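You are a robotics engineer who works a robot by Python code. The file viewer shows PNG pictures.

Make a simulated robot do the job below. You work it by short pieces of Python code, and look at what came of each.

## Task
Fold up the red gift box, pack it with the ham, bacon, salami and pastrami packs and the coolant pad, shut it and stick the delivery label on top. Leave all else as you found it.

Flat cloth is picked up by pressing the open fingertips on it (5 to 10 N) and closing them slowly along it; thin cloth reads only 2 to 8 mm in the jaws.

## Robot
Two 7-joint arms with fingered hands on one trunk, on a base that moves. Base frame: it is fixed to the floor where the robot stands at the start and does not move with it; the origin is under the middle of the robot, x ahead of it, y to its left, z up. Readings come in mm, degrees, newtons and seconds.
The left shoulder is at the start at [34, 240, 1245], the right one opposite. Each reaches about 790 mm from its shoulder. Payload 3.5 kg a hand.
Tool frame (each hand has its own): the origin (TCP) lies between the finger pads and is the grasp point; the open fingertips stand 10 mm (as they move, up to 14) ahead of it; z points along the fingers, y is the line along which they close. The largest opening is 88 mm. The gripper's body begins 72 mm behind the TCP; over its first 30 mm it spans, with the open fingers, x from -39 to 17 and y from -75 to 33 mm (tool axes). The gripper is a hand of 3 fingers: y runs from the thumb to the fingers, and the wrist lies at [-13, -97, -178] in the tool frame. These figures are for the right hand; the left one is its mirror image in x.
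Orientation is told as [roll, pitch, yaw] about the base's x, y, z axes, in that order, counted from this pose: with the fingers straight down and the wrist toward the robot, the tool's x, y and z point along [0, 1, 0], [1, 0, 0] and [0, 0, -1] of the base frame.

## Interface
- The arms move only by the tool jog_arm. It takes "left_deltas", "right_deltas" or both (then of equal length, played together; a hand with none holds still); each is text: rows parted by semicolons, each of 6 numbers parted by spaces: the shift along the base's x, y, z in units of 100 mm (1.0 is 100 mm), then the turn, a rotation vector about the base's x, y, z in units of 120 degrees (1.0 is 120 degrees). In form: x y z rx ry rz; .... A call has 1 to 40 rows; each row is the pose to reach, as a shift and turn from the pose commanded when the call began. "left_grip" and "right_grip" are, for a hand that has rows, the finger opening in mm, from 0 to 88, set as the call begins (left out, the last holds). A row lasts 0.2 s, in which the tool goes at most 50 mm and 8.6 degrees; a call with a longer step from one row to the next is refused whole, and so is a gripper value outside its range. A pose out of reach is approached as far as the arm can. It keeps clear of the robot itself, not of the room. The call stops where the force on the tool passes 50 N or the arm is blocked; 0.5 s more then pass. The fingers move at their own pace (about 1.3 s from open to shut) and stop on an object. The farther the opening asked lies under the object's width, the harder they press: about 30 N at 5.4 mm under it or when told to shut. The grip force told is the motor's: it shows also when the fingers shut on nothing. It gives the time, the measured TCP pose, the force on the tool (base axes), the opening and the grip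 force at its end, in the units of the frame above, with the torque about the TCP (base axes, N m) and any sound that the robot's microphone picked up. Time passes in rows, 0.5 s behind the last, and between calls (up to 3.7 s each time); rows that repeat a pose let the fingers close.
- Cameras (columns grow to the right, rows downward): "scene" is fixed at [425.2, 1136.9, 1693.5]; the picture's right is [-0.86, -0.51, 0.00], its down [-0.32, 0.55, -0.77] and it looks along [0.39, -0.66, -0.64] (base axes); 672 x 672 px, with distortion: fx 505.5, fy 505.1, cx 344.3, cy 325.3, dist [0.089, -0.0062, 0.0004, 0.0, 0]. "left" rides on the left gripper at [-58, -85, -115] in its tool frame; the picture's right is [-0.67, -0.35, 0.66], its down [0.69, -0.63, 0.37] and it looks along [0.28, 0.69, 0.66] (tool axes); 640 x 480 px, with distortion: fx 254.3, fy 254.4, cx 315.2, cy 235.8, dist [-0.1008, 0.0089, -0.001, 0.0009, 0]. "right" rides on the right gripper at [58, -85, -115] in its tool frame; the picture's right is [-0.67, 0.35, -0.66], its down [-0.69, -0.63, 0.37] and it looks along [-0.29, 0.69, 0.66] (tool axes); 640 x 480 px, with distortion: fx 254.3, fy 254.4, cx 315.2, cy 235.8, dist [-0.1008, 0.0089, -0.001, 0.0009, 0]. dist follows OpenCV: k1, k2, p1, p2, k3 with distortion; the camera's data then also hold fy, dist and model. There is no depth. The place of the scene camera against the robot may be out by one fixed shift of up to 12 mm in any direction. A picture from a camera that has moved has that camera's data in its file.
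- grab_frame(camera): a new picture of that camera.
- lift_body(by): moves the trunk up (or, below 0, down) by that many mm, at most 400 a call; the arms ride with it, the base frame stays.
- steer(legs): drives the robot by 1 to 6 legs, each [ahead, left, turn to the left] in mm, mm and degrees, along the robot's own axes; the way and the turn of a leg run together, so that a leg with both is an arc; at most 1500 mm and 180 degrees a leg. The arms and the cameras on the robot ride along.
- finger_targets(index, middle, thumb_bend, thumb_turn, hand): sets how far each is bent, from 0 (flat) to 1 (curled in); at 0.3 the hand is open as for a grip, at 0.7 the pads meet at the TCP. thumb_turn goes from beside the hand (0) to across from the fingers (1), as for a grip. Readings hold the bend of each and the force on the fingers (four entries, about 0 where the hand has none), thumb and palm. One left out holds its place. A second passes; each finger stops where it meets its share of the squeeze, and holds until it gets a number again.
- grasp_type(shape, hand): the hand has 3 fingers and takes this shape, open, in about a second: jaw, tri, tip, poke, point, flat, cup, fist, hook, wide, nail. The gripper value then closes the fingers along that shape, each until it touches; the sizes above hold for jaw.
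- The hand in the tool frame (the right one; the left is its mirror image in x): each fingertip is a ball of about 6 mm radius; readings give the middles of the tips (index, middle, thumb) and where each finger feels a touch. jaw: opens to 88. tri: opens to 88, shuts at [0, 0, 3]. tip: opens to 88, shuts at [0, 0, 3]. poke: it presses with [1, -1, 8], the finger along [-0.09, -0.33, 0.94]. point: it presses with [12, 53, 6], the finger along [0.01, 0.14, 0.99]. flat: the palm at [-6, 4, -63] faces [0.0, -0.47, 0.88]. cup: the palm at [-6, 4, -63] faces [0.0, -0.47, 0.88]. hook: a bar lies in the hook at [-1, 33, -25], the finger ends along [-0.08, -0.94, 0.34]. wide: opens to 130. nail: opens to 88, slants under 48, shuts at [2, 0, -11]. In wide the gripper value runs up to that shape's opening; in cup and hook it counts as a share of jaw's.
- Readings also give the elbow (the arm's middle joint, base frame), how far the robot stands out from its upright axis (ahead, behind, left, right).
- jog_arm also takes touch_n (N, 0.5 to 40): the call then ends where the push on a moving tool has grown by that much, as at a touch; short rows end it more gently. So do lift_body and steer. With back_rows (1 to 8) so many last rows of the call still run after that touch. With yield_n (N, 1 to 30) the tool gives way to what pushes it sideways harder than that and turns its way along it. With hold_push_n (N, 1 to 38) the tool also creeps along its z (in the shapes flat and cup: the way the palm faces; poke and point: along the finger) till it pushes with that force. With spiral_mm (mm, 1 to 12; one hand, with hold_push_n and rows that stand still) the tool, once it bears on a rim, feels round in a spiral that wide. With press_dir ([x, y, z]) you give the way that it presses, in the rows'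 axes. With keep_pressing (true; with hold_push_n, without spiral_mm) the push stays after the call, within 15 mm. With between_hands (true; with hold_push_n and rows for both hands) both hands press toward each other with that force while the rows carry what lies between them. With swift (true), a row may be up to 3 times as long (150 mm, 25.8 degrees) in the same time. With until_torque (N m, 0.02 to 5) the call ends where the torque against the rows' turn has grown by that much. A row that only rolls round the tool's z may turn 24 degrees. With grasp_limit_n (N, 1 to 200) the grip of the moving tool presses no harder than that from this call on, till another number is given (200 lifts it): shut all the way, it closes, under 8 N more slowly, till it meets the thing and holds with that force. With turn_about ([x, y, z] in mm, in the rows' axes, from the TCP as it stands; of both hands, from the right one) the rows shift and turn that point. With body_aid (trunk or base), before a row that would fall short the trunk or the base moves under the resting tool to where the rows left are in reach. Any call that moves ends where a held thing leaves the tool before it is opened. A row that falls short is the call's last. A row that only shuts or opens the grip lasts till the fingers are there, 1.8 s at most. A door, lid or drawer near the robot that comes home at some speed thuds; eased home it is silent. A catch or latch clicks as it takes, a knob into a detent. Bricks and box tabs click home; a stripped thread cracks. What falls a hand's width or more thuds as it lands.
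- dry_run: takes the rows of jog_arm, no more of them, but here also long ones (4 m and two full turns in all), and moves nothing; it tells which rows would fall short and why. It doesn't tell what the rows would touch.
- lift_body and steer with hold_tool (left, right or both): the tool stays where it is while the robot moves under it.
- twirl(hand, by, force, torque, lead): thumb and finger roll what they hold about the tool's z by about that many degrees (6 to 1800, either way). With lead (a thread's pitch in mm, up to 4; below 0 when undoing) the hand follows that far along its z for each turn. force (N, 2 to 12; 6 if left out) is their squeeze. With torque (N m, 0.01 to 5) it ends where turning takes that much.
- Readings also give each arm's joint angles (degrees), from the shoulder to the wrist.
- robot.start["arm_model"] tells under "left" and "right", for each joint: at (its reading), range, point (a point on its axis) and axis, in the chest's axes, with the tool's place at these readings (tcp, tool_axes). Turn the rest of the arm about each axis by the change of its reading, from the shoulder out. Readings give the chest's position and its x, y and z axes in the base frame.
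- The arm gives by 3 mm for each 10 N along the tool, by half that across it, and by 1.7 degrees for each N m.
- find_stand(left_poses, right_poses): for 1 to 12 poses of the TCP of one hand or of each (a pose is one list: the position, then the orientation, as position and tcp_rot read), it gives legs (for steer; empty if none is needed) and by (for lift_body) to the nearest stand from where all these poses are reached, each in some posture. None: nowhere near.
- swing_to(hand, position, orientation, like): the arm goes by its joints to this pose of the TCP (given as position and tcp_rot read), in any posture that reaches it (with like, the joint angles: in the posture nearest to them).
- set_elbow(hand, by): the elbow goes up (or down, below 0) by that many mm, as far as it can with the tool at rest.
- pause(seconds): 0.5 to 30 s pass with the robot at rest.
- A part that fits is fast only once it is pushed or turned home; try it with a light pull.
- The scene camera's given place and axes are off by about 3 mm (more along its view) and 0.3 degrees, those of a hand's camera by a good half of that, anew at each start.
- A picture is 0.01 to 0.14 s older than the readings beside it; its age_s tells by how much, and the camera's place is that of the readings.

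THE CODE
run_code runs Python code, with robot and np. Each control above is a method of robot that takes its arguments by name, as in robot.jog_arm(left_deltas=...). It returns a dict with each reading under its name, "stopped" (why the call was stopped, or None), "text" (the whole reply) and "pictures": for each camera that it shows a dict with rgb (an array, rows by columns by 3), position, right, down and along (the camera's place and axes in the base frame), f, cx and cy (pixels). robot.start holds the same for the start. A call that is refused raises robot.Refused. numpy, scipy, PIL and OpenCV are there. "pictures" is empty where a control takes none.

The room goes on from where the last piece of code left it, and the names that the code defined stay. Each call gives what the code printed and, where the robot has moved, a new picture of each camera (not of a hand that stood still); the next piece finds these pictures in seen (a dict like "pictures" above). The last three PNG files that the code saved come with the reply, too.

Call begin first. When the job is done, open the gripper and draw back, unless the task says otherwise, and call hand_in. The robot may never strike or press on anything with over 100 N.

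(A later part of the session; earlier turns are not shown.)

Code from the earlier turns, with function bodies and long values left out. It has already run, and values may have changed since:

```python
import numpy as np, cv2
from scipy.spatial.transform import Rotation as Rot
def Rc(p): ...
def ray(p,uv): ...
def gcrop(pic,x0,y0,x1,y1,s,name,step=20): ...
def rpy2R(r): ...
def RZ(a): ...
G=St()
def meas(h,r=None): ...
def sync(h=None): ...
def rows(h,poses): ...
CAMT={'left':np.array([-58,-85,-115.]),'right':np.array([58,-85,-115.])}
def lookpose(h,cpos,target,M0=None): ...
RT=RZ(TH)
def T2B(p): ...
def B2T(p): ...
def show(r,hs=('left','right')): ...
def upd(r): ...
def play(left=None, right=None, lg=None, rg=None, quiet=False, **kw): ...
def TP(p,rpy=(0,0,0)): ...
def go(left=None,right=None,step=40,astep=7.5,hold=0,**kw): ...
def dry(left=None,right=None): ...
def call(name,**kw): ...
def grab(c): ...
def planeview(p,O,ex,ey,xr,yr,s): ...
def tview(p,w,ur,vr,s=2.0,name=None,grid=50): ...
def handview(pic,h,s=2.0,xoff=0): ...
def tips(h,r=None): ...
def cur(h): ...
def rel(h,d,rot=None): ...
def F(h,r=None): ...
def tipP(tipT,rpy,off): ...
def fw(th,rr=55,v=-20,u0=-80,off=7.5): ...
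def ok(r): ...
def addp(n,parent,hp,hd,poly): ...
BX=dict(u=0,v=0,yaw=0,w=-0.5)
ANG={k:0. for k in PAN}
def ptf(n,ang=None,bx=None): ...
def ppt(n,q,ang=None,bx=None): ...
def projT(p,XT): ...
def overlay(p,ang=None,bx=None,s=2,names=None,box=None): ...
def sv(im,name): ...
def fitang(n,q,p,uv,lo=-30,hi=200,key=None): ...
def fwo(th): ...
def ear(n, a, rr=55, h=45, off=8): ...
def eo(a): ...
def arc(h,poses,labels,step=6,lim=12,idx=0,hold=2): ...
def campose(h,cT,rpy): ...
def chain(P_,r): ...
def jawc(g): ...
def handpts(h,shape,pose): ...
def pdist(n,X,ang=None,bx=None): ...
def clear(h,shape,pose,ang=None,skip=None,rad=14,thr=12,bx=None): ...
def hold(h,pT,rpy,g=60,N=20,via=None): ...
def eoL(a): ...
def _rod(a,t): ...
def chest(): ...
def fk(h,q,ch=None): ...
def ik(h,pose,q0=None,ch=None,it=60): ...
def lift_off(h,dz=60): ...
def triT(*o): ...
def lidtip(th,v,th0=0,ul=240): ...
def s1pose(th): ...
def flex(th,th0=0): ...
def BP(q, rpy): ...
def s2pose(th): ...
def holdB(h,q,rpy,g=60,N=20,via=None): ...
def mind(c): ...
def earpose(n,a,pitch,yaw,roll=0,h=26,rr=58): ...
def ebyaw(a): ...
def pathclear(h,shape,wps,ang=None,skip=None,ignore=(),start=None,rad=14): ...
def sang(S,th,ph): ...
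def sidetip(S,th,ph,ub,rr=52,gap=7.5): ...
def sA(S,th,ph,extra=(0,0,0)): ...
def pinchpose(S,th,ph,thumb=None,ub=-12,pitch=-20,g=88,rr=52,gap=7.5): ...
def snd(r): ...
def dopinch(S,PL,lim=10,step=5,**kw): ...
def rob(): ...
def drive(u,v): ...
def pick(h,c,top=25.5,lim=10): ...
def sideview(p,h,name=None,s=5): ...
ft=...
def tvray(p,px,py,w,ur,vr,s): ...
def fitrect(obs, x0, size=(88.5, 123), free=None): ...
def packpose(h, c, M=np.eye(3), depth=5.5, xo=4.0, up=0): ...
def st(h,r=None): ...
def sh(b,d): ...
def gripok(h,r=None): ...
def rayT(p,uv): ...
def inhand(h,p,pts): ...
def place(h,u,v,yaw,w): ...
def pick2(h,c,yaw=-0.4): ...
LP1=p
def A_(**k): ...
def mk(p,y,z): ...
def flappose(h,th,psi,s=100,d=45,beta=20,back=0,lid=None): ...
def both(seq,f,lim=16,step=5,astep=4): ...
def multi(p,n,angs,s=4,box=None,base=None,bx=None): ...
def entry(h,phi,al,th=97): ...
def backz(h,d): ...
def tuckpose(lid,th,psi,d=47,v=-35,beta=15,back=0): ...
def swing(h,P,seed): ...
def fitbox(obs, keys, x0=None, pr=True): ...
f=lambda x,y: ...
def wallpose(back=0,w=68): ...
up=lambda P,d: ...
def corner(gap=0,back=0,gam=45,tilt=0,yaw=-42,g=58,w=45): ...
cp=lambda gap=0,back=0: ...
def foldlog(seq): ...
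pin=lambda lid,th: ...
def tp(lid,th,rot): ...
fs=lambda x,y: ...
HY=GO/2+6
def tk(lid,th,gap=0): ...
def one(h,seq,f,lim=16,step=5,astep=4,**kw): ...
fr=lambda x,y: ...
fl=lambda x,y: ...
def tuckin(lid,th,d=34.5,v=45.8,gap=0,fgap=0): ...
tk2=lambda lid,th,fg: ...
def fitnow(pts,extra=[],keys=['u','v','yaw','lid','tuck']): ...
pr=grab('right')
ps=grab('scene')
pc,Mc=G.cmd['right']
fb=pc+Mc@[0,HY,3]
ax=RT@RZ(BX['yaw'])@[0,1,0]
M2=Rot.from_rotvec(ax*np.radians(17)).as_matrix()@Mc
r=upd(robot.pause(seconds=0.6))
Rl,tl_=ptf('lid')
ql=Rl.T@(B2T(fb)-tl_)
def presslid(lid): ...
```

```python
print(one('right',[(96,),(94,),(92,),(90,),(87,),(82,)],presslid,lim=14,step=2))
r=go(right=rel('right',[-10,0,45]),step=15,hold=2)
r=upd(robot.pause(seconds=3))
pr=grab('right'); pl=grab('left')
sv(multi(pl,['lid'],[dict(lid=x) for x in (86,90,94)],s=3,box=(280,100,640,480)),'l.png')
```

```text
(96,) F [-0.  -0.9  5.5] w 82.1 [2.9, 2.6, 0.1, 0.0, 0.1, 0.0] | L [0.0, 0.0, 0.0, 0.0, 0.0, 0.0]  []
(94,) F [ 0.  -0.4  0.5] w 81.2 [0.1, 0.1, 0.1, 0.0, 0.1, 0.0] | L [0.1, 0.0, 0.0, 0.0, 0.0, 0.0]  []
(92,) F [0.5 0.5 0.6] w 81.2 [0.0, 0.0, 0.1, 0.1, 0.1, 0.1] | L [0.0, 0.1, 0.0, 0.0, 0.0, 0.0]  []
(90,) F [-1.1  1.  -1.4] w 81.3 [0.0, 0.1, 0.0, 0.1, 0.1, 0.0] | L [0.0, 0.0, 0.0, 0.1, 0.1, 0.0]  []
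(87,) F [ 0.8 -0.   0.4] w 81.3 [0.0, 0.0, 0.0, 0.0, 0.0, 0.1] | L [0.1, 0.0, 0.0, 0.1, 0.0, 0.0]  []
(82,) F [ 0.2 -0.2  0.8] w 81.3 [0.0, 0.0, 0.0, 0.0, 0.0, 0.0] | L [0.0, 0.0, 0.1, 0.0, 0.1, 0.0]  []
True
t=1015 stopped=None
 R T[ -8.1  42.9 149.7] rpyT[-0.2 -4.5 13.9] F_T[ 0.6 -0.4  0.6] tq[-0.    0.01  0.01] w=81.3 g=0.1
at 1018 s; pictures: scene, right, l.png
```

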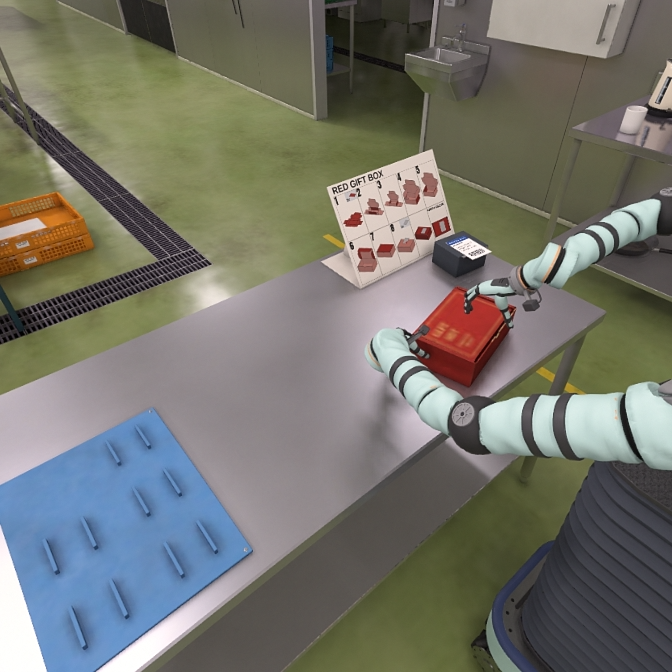

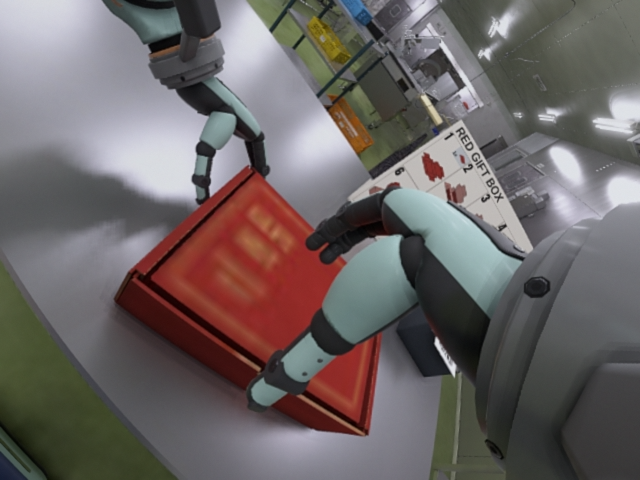

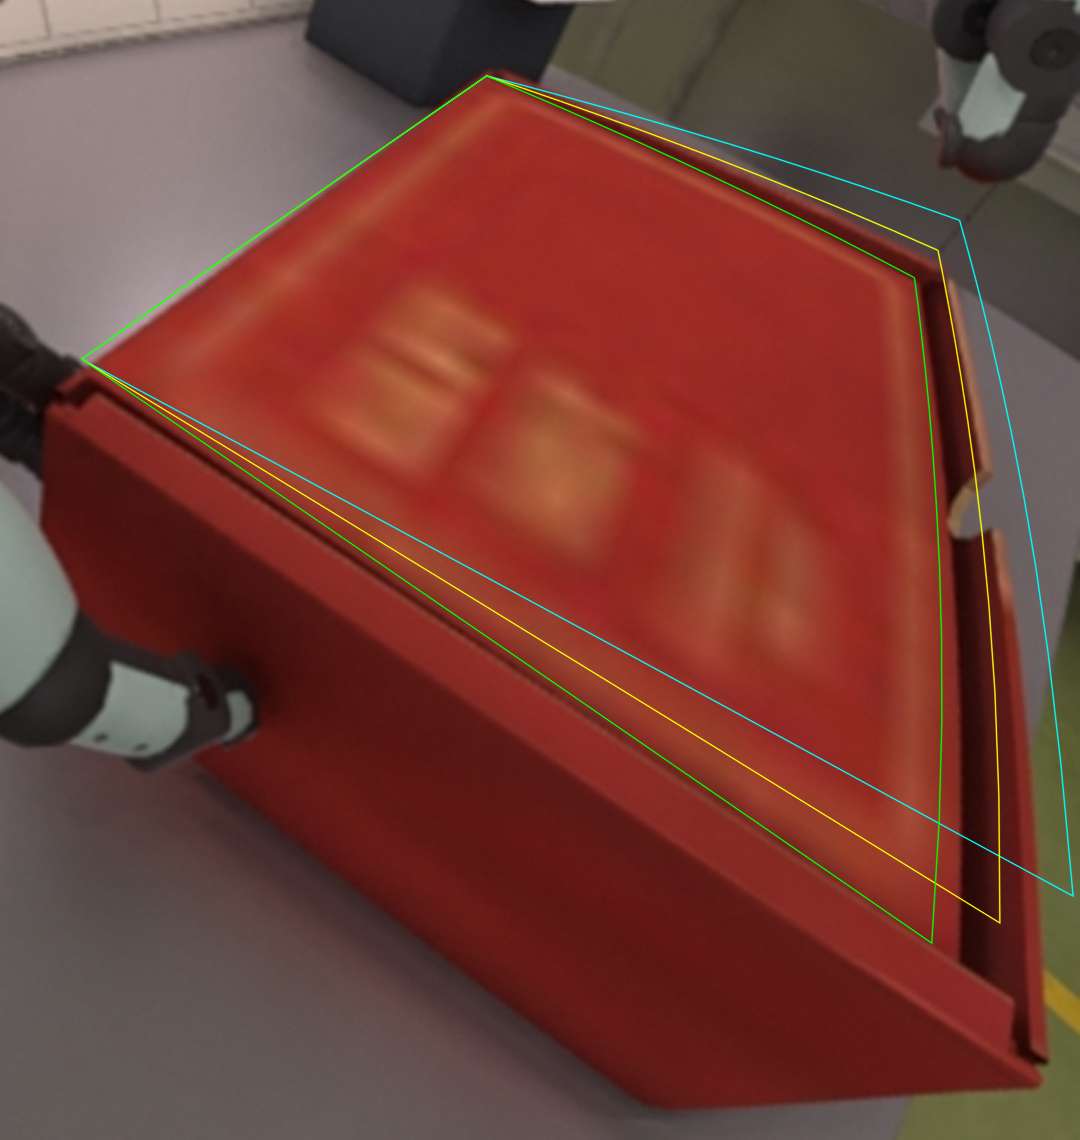

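```python
ANG.update(lid=94,tuck=86,dustL=88,dustR=88)
sync()
r=go(left=up(backz('left',25),[6,0,0]),step=8,hold=1,quiet=True); print(r['stopped']); sync()
r=go(left=[up(backz('left',50),[0,20,20]),TP([-20,260,200],(-20,-10,-10))],step=30,hold=1)
r=upd(robot.grasp_type(shape='jaw',hand='right')); r=upd(robot.grasp_type(shape='jaw',hand='left'))
r=go(right=TP([-20,-140,210],(0,-20,10)),hold=1,quiet=True)
r=drive(-480,-40)
R1=campose('right',(130,-235,215),(0,-10,-25)); print(B2T(R1[0]))
d=dry(right=R1)
if 'every row' in d['text']:
    r=go(right=R1,hold=2); LP2=grab('right'); sv(cv2.resize(LP2['rgb'],None,fx=2,fy=2,interpolation=cv2.INTER_CUBIC),'r.png')
```

```text
None
t=1022 stopped=None
 L T[-21.  258.9 200. ] rpyT[-20.1 -10.   -9.8] F_T[-0.6 -0.7  0.7] tq[-0.03 -0.    0.  ] w=56.0 g=0.0
robot (array([-477.2,  -40. ]), 0.0) None []
[ 199.5 -331.4  116.5]
every row is in reach
t=1029 stopped=None
 R T[ 196.9 -328.9  117.4] rpyT[ -0.1 -10.  -24.8] F_T[ 0.1 -0.3 -0.1] tq[-0.    0.01  0.  ] w=80.0 g=0.1
at 1029 s; pictures: scene, right, left, r.png
```

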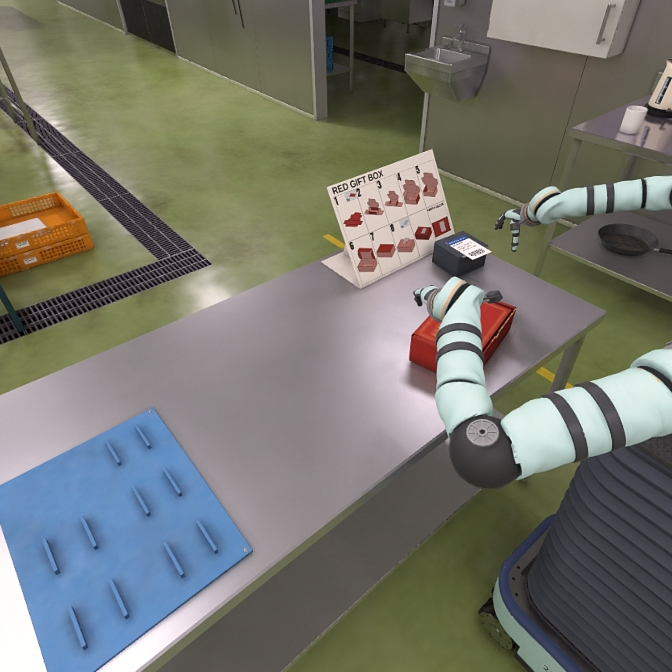

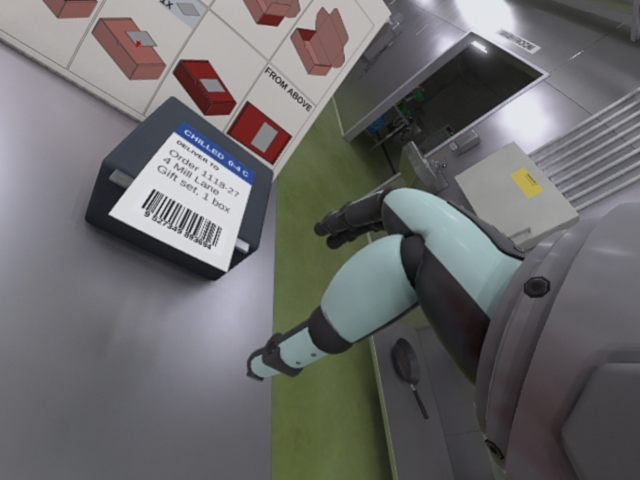

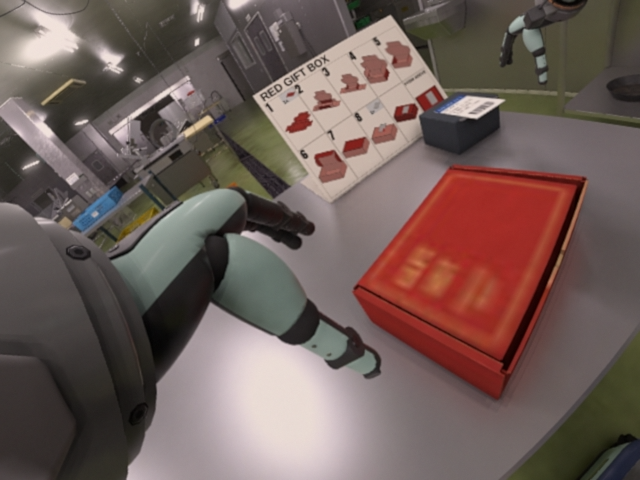

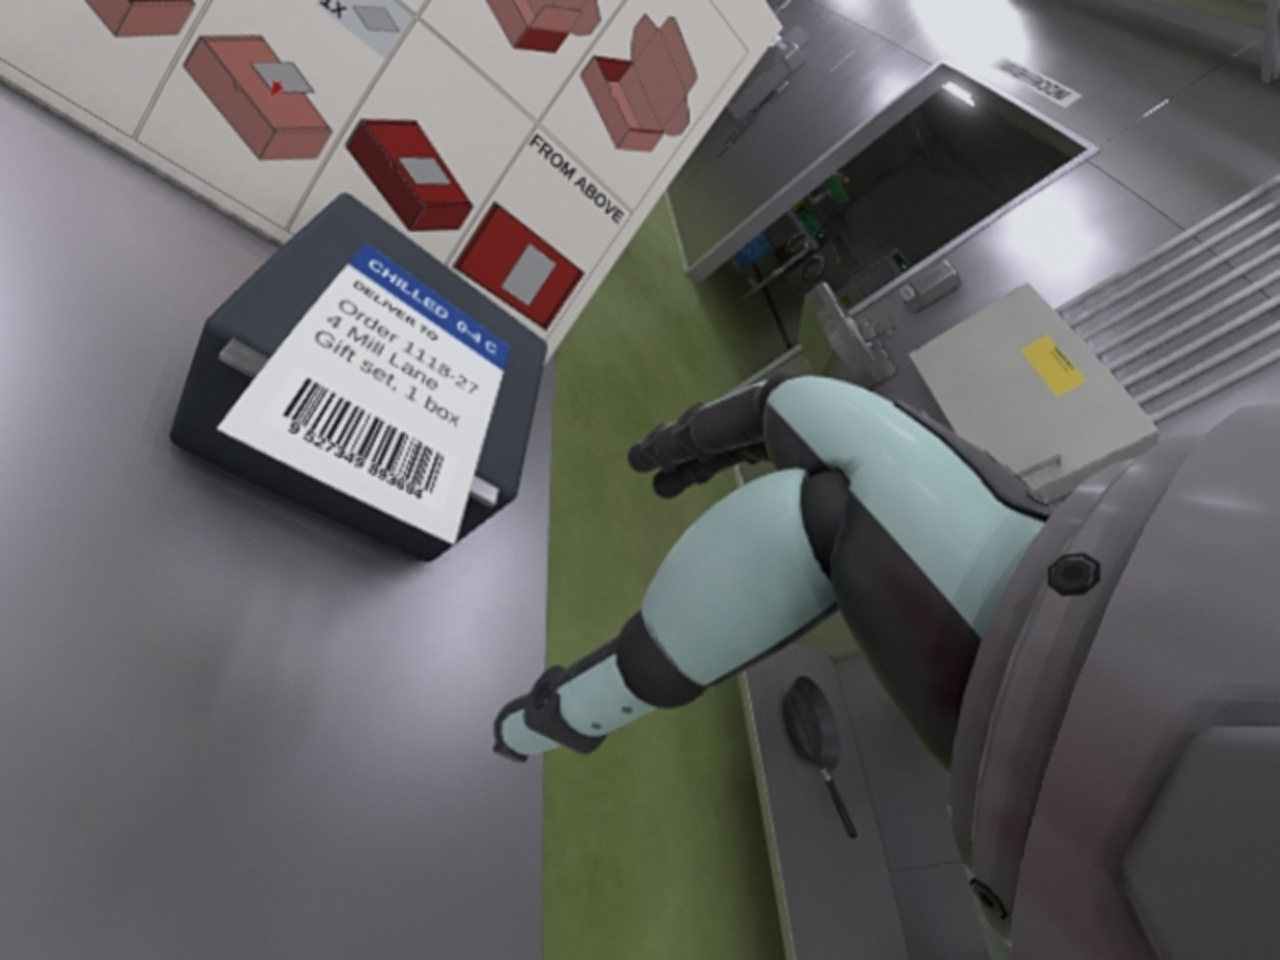

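```python
LP3=seen['left'] if 'left' in seen else grab('left')
f1=lambda x,y:((x+.5)/2.2-.5,(y+.5)/2.2-.5); f2=lambda x,y:((x+.5)/2-.5,(y+.5)/2-.5)
C1=[(423,507),(524,630),(329,779),(198,599)]; C2=[(364,244),(511,343),(454,543),(217,428)]
LC=[]
for c1,c2 in zip(C1,C2):
    X,e=triT((LP1,f1(*c1)),(LP2,f2(*c2))); LC.append(X); print(X,e)
LC=np.array(LC)
for c1,c2 in [((252,524),(207,322)),((446,464),(347,193)),((572,634),(547,342)),((363,805),(428,560))]:
    print('printer',triT((LP1,f1(*c1)),(LP2,f2(*c2))))
gcrop(LP3,420,80,520,160,10,'l.png',step=10)
gcrop(LP2,215,90,305,175,10,'c.png',step=10)
```

```text
[ 324.5 -237.2   78.5] [1.4, 1.4]
[ 326.4 -313.1   73.4] [2.6, 2.6]
[ 216.3 -301.4   69.2] [0.4, 0.4]
[ 226.4 -224.    66.5] [0.6, 0.6]
printer (array([ 260.7, -207.3,   66.8]), [0.9, 0.9])
printer (array([ 364.8, -220.9,   69.6]), [1.0, 1.0])
printer (array([ 349. , -334.7,   72. ]), [1.0, 1.0])
printer (array([ 250.4, -326.6,  -10.8]), [0.6, 0.6])
at 1029 s; pictures: l.png, c.png
```

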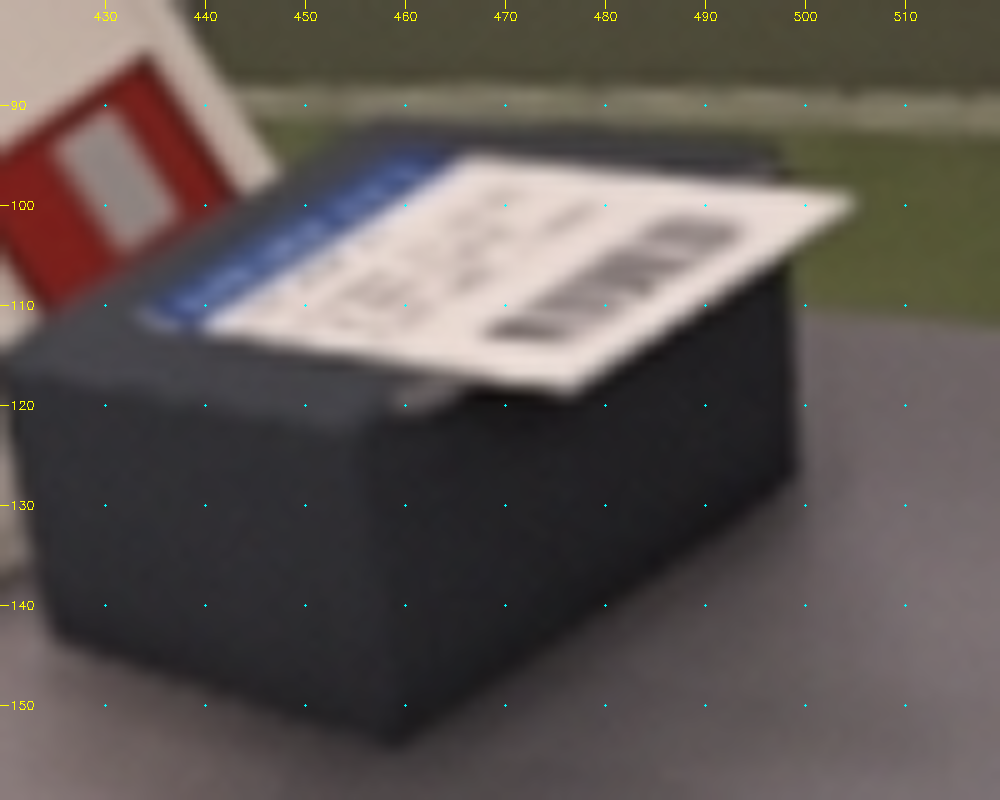

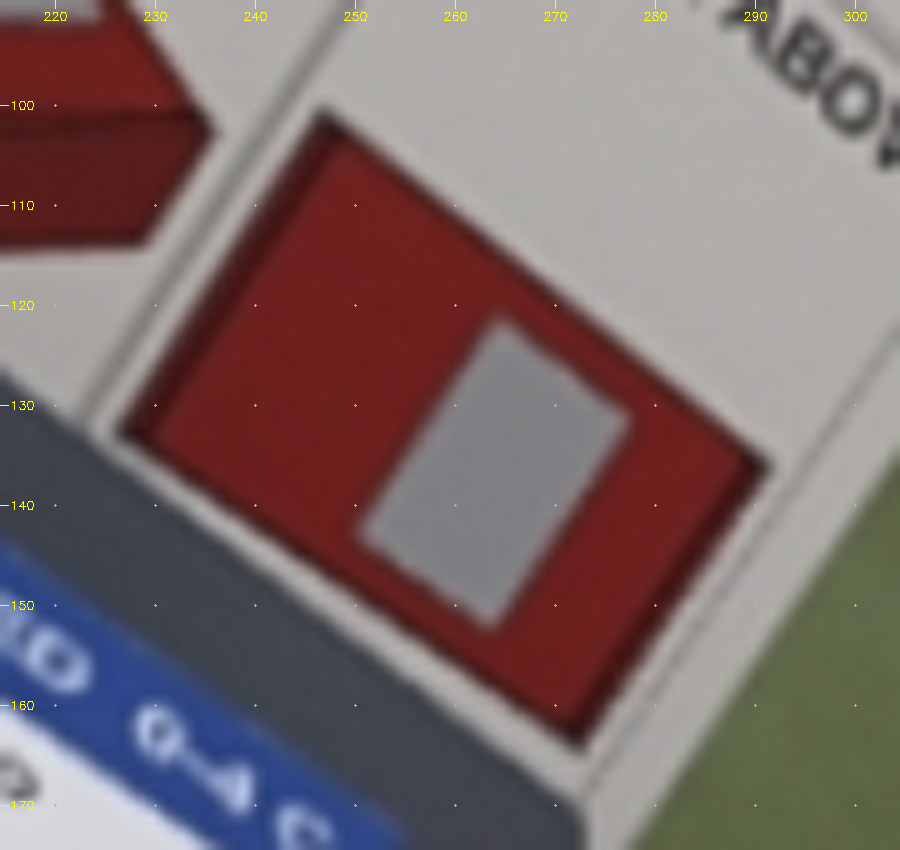

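```python
def und(p,pts):
    out=[]
    for uv in pts:
        o,d=ray(p,uv); x=Rc(p)@d; out.append(x[:2]/x[2])
    return np.float32(out)
H=cv2.getPerspectiveTransform(und(LP2,[(246.7,100.3),(291.7,136),(272.7,164.7),(226,133)]),np.float32([[82,124.5],[82,-124.5],[-82,-124.5],[-82,124.5]]))
lab=cv2.perspectiveTransform(und(LP2,[(264.4,121),(277.6,131.3),(263.5,152.8),(250,143.2)])[None],H)[0]; print(lab,lab.mean(0))
C3=[(433.5,111.5),(458,94.5),(505.3,99.6),(476.5,118.7)]
for c1,c2,c3 in zip(C1,C2,C3): print(triT((LP1,f1(*c1)),(LP2,f2(*c2)),(LP3,c3)),triT((LP2,f2(*c2)),(LP3,c3)))
def labelpose(u,v,w,pitch=-62,yaw=-6,back=0):
    M=rpy2R((0,pitch,yaw)); return TP(np.array([u,v,w])-M@[0,-2,3]-back*RZ(yaw)@[1,0,0],M)
P=labelpose(236,-265,76,back=70); print(B2T(P[0]),B2T(P[0]+P[1]@[-13,-97,-178]),B2T(P[0]+P[1]@CAMT['right']))
Wr=[TP([150,-290,150],(0,-35,-12)),P]
print(clear('right',40,P,thr=45),pathclear('right',80,Wr)); d=dry(right=Wr+[labelpose(236,-265,76)])
```

```text
[[ 58.5  17.3]
 [ 58.4 -56.8]
 [-60.3 -56.7]
 [-59.5  17.5]] [ -0.7 -19.7]
(array([ 331.7, -236. ,   74.7]), [3.8, 0.2, 3.9]) (array([ 334.2, -236.1,   75.2]), [1.9, 1.9])
(array([ 328.2, -312.6,   74.9]), [4.9, 1.3, 4.8]) (array([ 329.3, -310.9,   76.6]), [2.5, 2.5])
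(array([ 214.5, -299.9,   75. ]), [1.6, 1.5, 1.9]) (array([ 213.3, -297.3,   76.9]), [1.2, 1.2])
(array([ 223.2, -225.1,   74. ]), [1.5, 1.5, 1.7]) (array([ 222.4, -223.8,   75.3]), [1.2, 1.2])
[ 164.7 -257.5   79.2] [ -38.3 -249.2   77.1] [  30.1 -185.    58.1]
{'front': (26, (68, -110, -140)), 'tuck': (43, (68, -110, -140)), 'efR': (26, (68, -110, -140)), 'sideR': (24, (68, -110, -140)), 'spR': (34, (67, -107, -137)), 'inR': (32, (68, -110, -140)), 'table': (27, (-13, -97, -178))} (24, 'sideR', (68, -110, -140), 7)
every row is in reach
at 1031 s; pictures: scene
```

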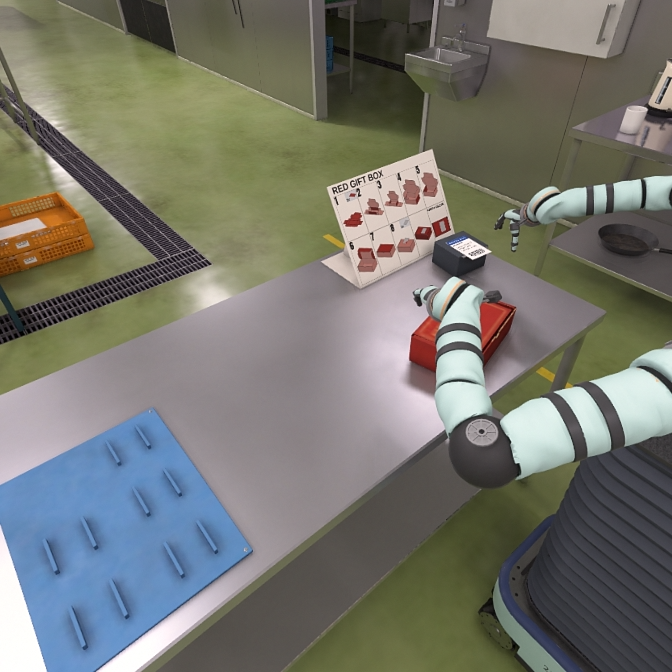

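```python
lp=lambda back=0,w=75.5: labelpose(231.5,-263,w,yaw=-6.7,back=back)
Wr=[TP([150,-290,150],(0,-35,-12)),lp(50)]
print(pathclear('right',44,Wr))
r=go(right=Wr,rg=40,hold=3); print(B2T(r['right_elbow']))
LP4=grab('right'); 
im=cv2.resize(LP4['rgb'],None,fx=3,fy=3,interpolation=cv2.INTER_CUBIC).copy()
LQ=np.array([[333,-236,75.5],[326,-311.5,75.5],[213.8,-299,75.5],[222.8,-224.3,75.5]])
uv,g=projT(LP4,LQ); print(uv)
for x in uv: cv2.drawMarker(im,tuple(int((c+.5)*3) for c in x),(0,255,0),cv2.MARKER_CROSS,9,1)
sv(im[500:1440,400:1400],'r.png')
```

```text
(21, 'sideR', (68, -110, -140), 8)
t=1036 stopped=None
 R T[ 179.6 -255.1   79.2] rpyT[ -0.3 -62.   -6.6] F_T[-0.5 -0.1  0.1] tq[ 0.03 -0.01 -0.01] w=40.0 g=0.2
[-207.7 -393.1  243.4]
[[229.  243.6]
 [276.9 286.6]
 [317.2 309.5]
 [246.3 245.3]]
at 1036 s; pictures: scene, right, r.png
```

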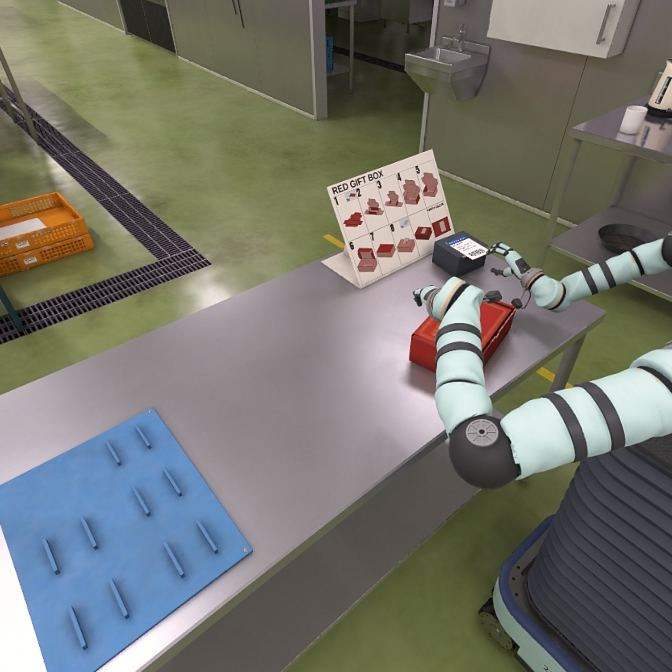

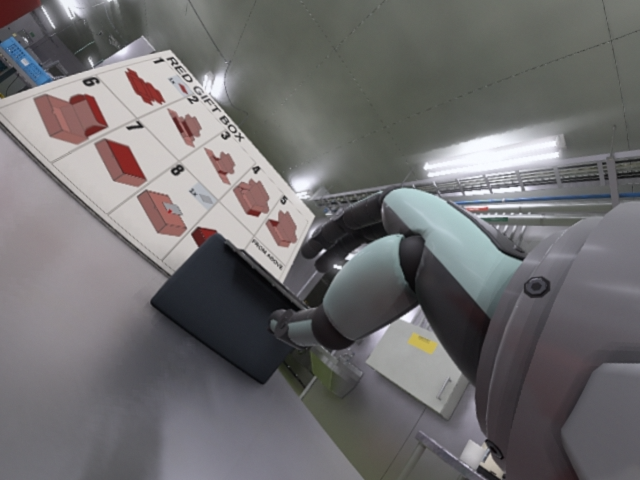

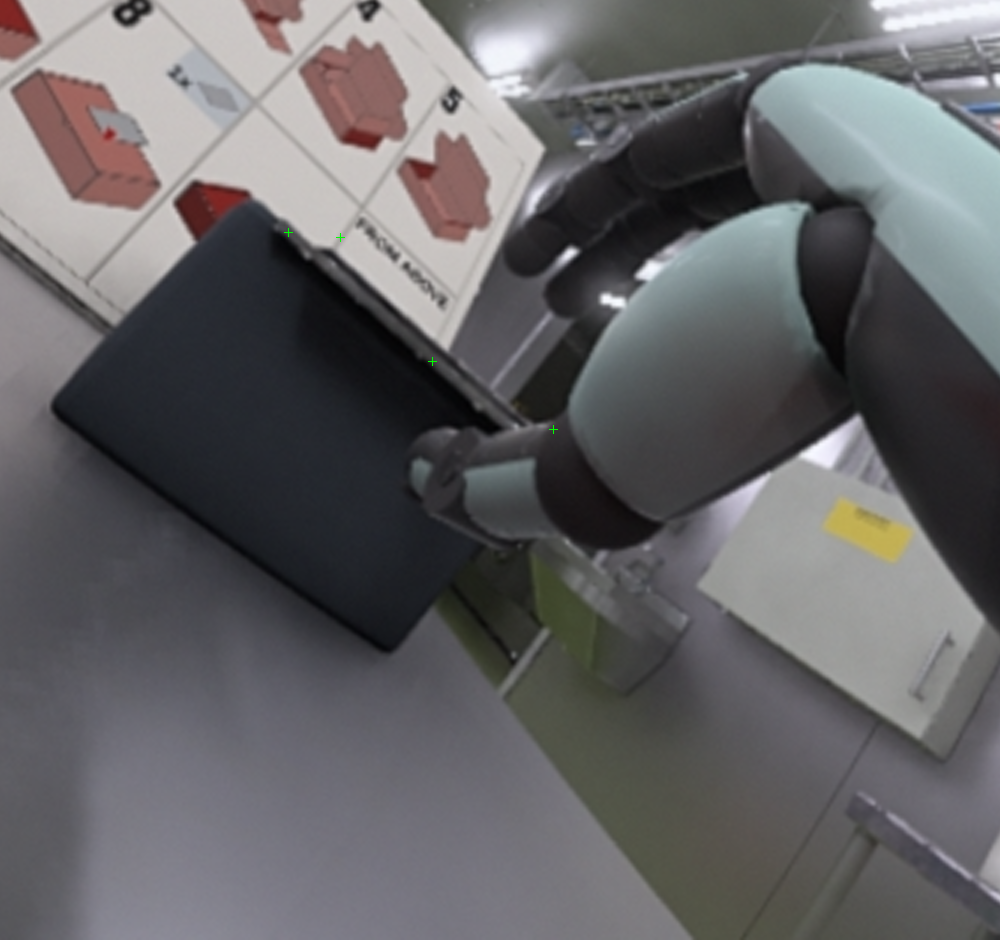

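```python
L=campose('left',(90,-10,200),(-30,-15,-50)); print(B2T(L[0]),pathclear('left',80,[TP([60,60,220],(-25,-12,-35)),L]))
r=go(right=[lp(25,73.5),lp(0,73.5)],step=8,touch_n=3,hold=1)
if ok(r):
    r=go(right=G.cmd['right'],rg=0,hold=8,grasp_limit_n=12); st('right',r); print(tips('right'))
p=grab('left'); gcrop(p,420,60,560,170,7,'l.png',step=10)
```

```text
[ 158.6 -103.1   97.8] (-1, 'lid', (0, -46, 1), 18)
t=1039 stopped=None
 R T[ 228.9 -261.6   75.9] rpyT[ -0.3 -62.   -6.7] F_T[0.3 0.2 0.1] tq[ 0.01  0.01 -0.02] w=40.0 g=0.0
t=1042 stopped=None
 R T[ 229.  -261.9   76.3] rpyT[ -0.3 -62.2  -6.6] F_T[ 0.3 -1.4  2.3] tq[-0.04 -0.14  0.01] w=1.4 g=12.2
  | right_touch: [[6.0, -0.3, 5.7], [-10.2, 0.9, 7.7], [1.2, -5.9, -3.6]]
  tips [[5.7, 1.7, 2.7], [-8.8, 2.6, 3.5], [0.8, -7.7, 2.2]] bend [0.71, 0.71, 0.67, 1.0] ff [9.0, 4.7, 0.0, 0.0, 10.9, 0.1] touch [[6.0, -0.3, 5.7], [-10.2, 0.9, 7.7], [1.2, -5.9, -3.6]] []
[[ 232.9 -256.6   76.5]
 [ 232.3 -271.1   77. ]
 [ 227.5 -260.9   68.5]]
at 1042 s; pictures: scene, right, l.png
```

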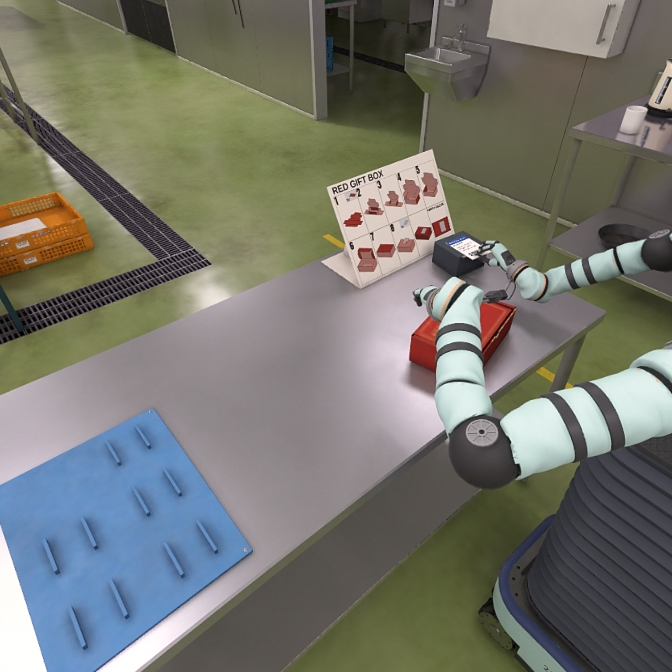

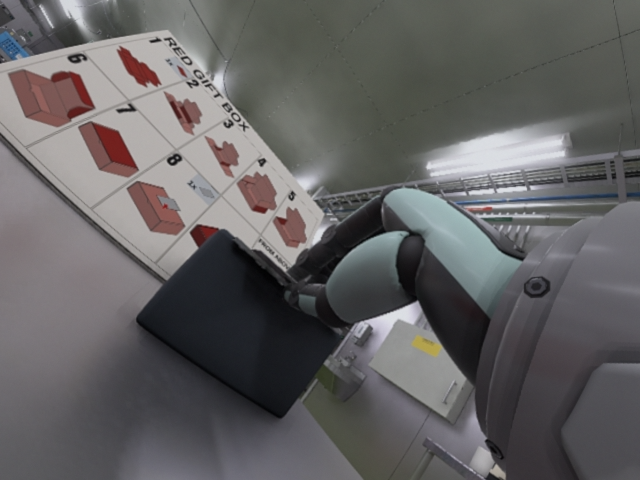

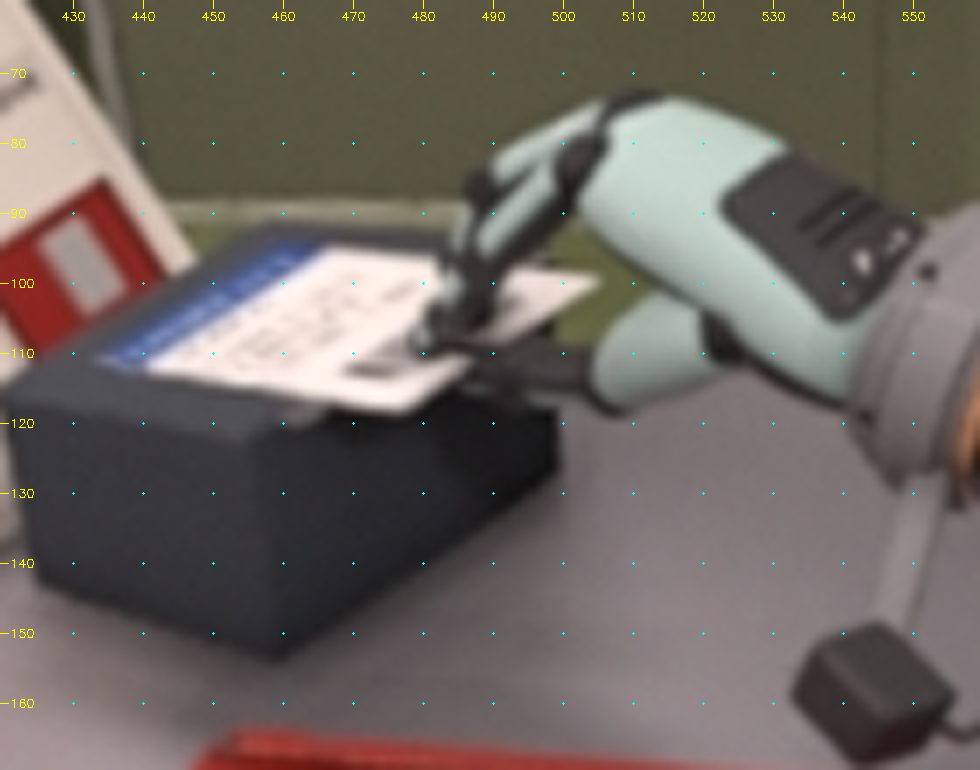

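```python
b0=G.cmd['right']; ul=RZ(-6.7)@[1,0,0]
pull=lambda d,z:(b0[0]+RT@(-d*ul+[0,0,z]),b0[1])
print(one('right',[(0,1.5),(2,2),(4,2.5),(7,3),(12,4),(20,6)],pull,lim=9,step=2))
p=grab('left'); gcrop(p,420,60,560,170,7,'l.png',step=10); st('right')
```

```text
(0, 1.5) F [ 1.1 -1.2  0.6] w 1.4 [8.5, 3.8, 0.0, 0.1, 11.3, 0.0] | L [0.0, 0.0, 0.0, 0.0, 0.0, 0.0]  []
(2, 2) F [ 1.5 -0.2  0.8] w 1.3 [8.8, 4.0, 0.0, 0.0, 11.6, 0.0] | L [0.0, 0.1, 0.0, 0.0, 0.0, 0.0]  []
(4, 2.5) F [-0.6 -0.4  0.6] w 1.3 [8.4, 4.1, 0.0, 0.1, 11.9, 0.1] | L [0.0, 0.0, 0.0, 0.0, 0.0, 0.0]  []
(7, 3) F [-0.1 -0.7  1.8] w 1.3 [8.1, 4.4, 0.0, 0.0, 11.4, 0.1] | L [0.0, 0.0, 0.0, 0.1, 0.1, 0.0]  []
(12, 4) F [-0.3 -0.3  0.9] w 1.3 [8.1, 4.1, 0.1, 0.0, 11.3, 0.0] | L [0.1, 0.0, 0.0, 0.0, 0.1, 0.0]  []
(20, 6) F [0.5 0.2 0.9] w 0.1 [8.4, 3.0, 0.0, 0.0, 10.6, 0.0] | L [0.0, 0.0, 0.0, 0.0, 0.0, 0.0]  []
True
  tips [[4.9, 1.2, 3.3], [-8.7, 2.1, 2.8], [0.8, -7.7, 2.2]] bend [0.71, 0.71, 0.67, 1.0] ff [8.4, 3.0, 0.0, 0.0, 10.6, 0.0] touch [[4.5, -2.6, 4.1], [-10.2, -0.8, 6.5], [1.0, -6.2, -3.0]] []
at 1048 s; pictures: scene, right, l.png
```

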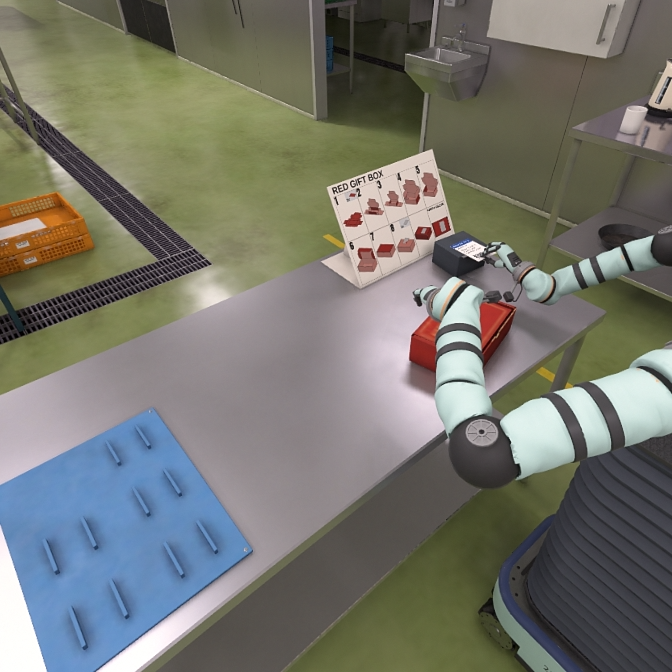

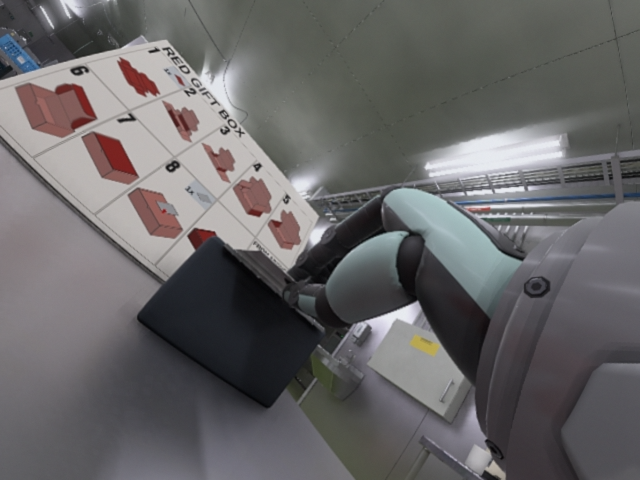

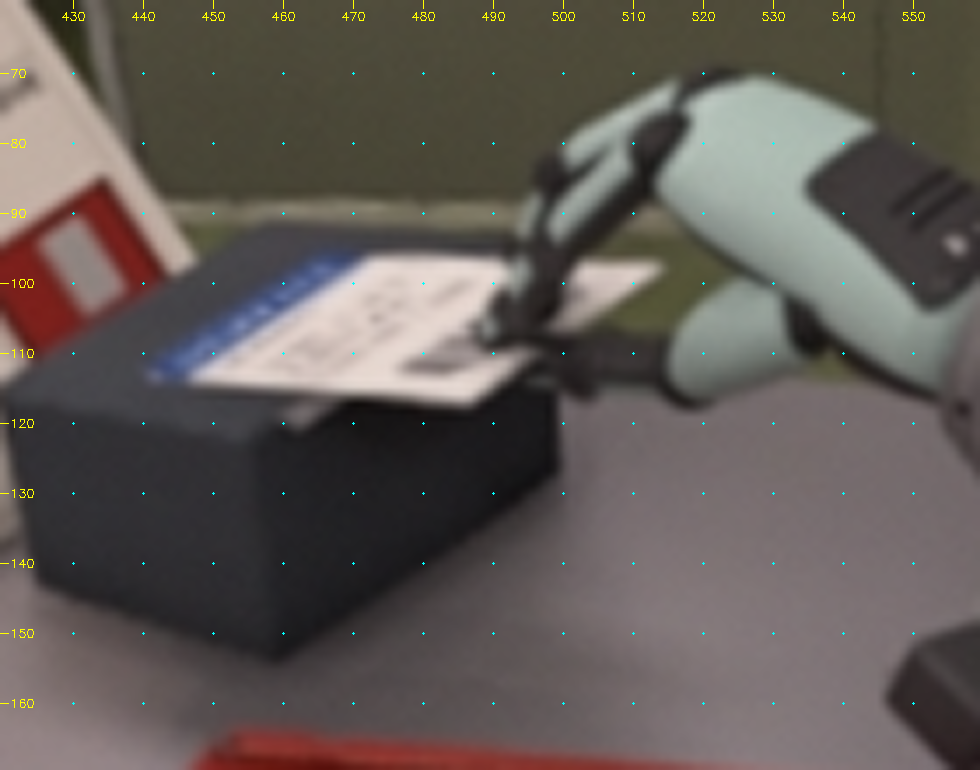

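```python
import inspect
print(BX, ANG)
print(cur('right'), cur('left'))
```

```text
{'u': 54.5, 'v': 12.3, 'yaw': 14.4, 'w': -0.5} {'base': 0.0, 'front': 89.04000299156537, 'back': 87.21656666572915, 'lid': 94, 'tuck': 86, 'efL': 90, 'ebL': 90, 'sideL': 90, 'spL': 90, 'inL': 90, 'dustL': 88, 'efR': 90, 'ebR': 90, 'sideR': 90, 'spR': 90, 'inR': 90, 'dustR': 88}
(array([ 209.9, -260.5,   82.7]), array([[ 0.1,  0.5,  0.9],
       [ 1. , -0.1, -0.1],
       [ 0. ,  0.9, -0.5]])) (array([ 18.8, 172.1, 202.8]), array([[ 0.2,  1. ,  0.1],
       [ 0.9, -0.2, -0.4],
       [-0.3,  0.2, -0.9]]))
at 1048 s; pictures: none, as the robot has not moved
```

```python
pl=grab('left');pr=grab('right');ps=grab('scene')
sv(pl['rgb'],'a.png');sv(pr['rgb'],'b.png');sv(ps['rgb'],'c.png')
st('right'); print(G.last['right_width'],G.last['right_grip_force'] if 'right_grip_force' in G.last else [k for k in G.last])
```

```text
tips [[4.9, 1.2, 3.3], [-8.7, 2.1, 2.8], [0.8, -7.7, 2.2]] bend [0.71, 0.71, 0.67, 1.0] ff [8.4, 3.0, 0.0, 0.0, 10.6, 0.0] touch [[4.5, -2.6, 4.1], [-10.2, -0.8, 6.5], [1.0, -6.2, -3.0]] []
0.1 11.9
at 1048 s; pictures: a.png, b.png, c.png
```

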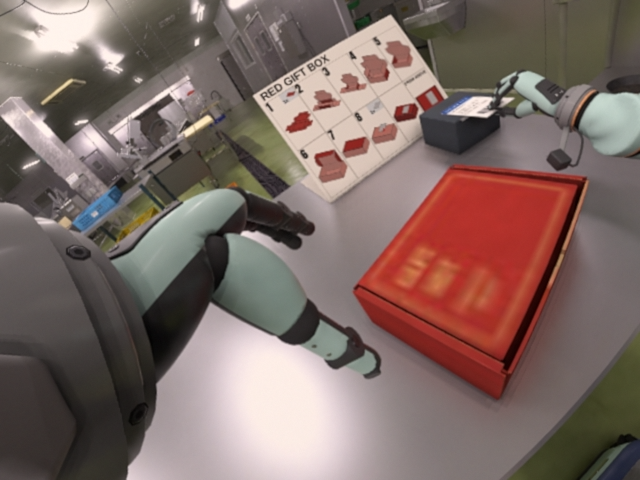

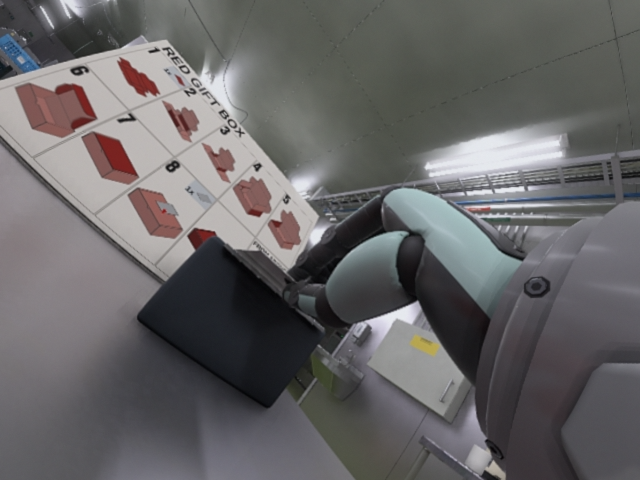

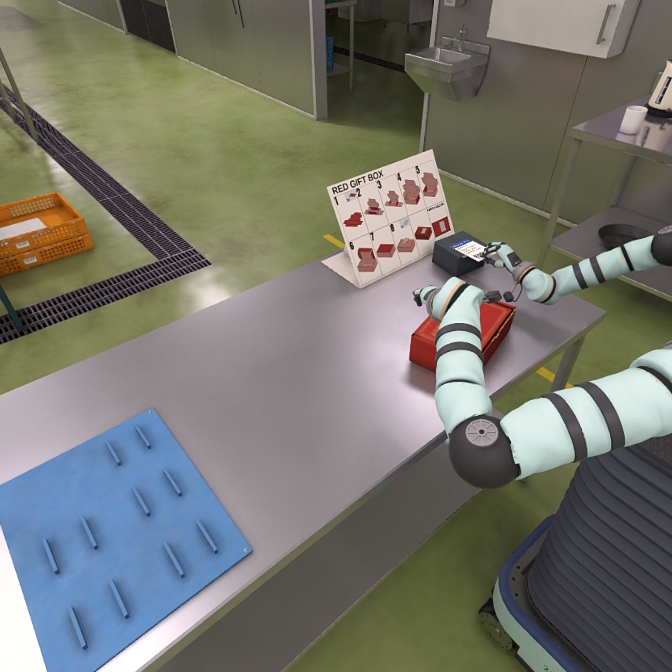

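```python
one('right',[(20,12),(20,18),(20,28)],pull)
pl=grab('left');pr=grab('right');ps=grab('scene')
gcrop(pl,400,40,640,190,4,'a.png');gcrop(pr,130,160,430,410,3,'b.png');gcrop(ps,410,200,550,320,6,'c.png')
st('right')
```

```text
(20, 12) F [-0.2  0.5  0.3] w 0.1 [7.9, 2.4, 0.0, 0.0, 9.7, 0.0] | L [0.1, 0.1, 0.0, 0.1, 0.1, 0.0]  []
(20, 18) F [0.3 0.2 0.6] w 0.0 [7.1, 2.3, 0.0, 0.0, 9.2, 0.0] | L [0.0, 0.0, 0.0, 0.1, 0.0, 0.1]  []
(20, 28) F [0.1 0.9 0.2] w 0.0 [7.0, 2.5, 0.0, 0.0, 9.6, 0.0] | L [0.1, 0.0, 0.0, 0.0, 0.0, 0.0]  []
  tips [[3.2, 1.3, 3.3], [-8.7, 2.2, 2.6], [1.8, -6.8, 2.0]] bend [0.7, 0.71, 0.68, 1.0] ff [7.0, 2.5, 0.0, 0.0, 9.6, 0.0] touch [[3.6, -2.0, 4.0], [-9.1, -1.8, 3.5], [1.1, -3.2, 1.2]] []
at 1050 s; pictures: scene, right, a.png, b.png, c.png
```

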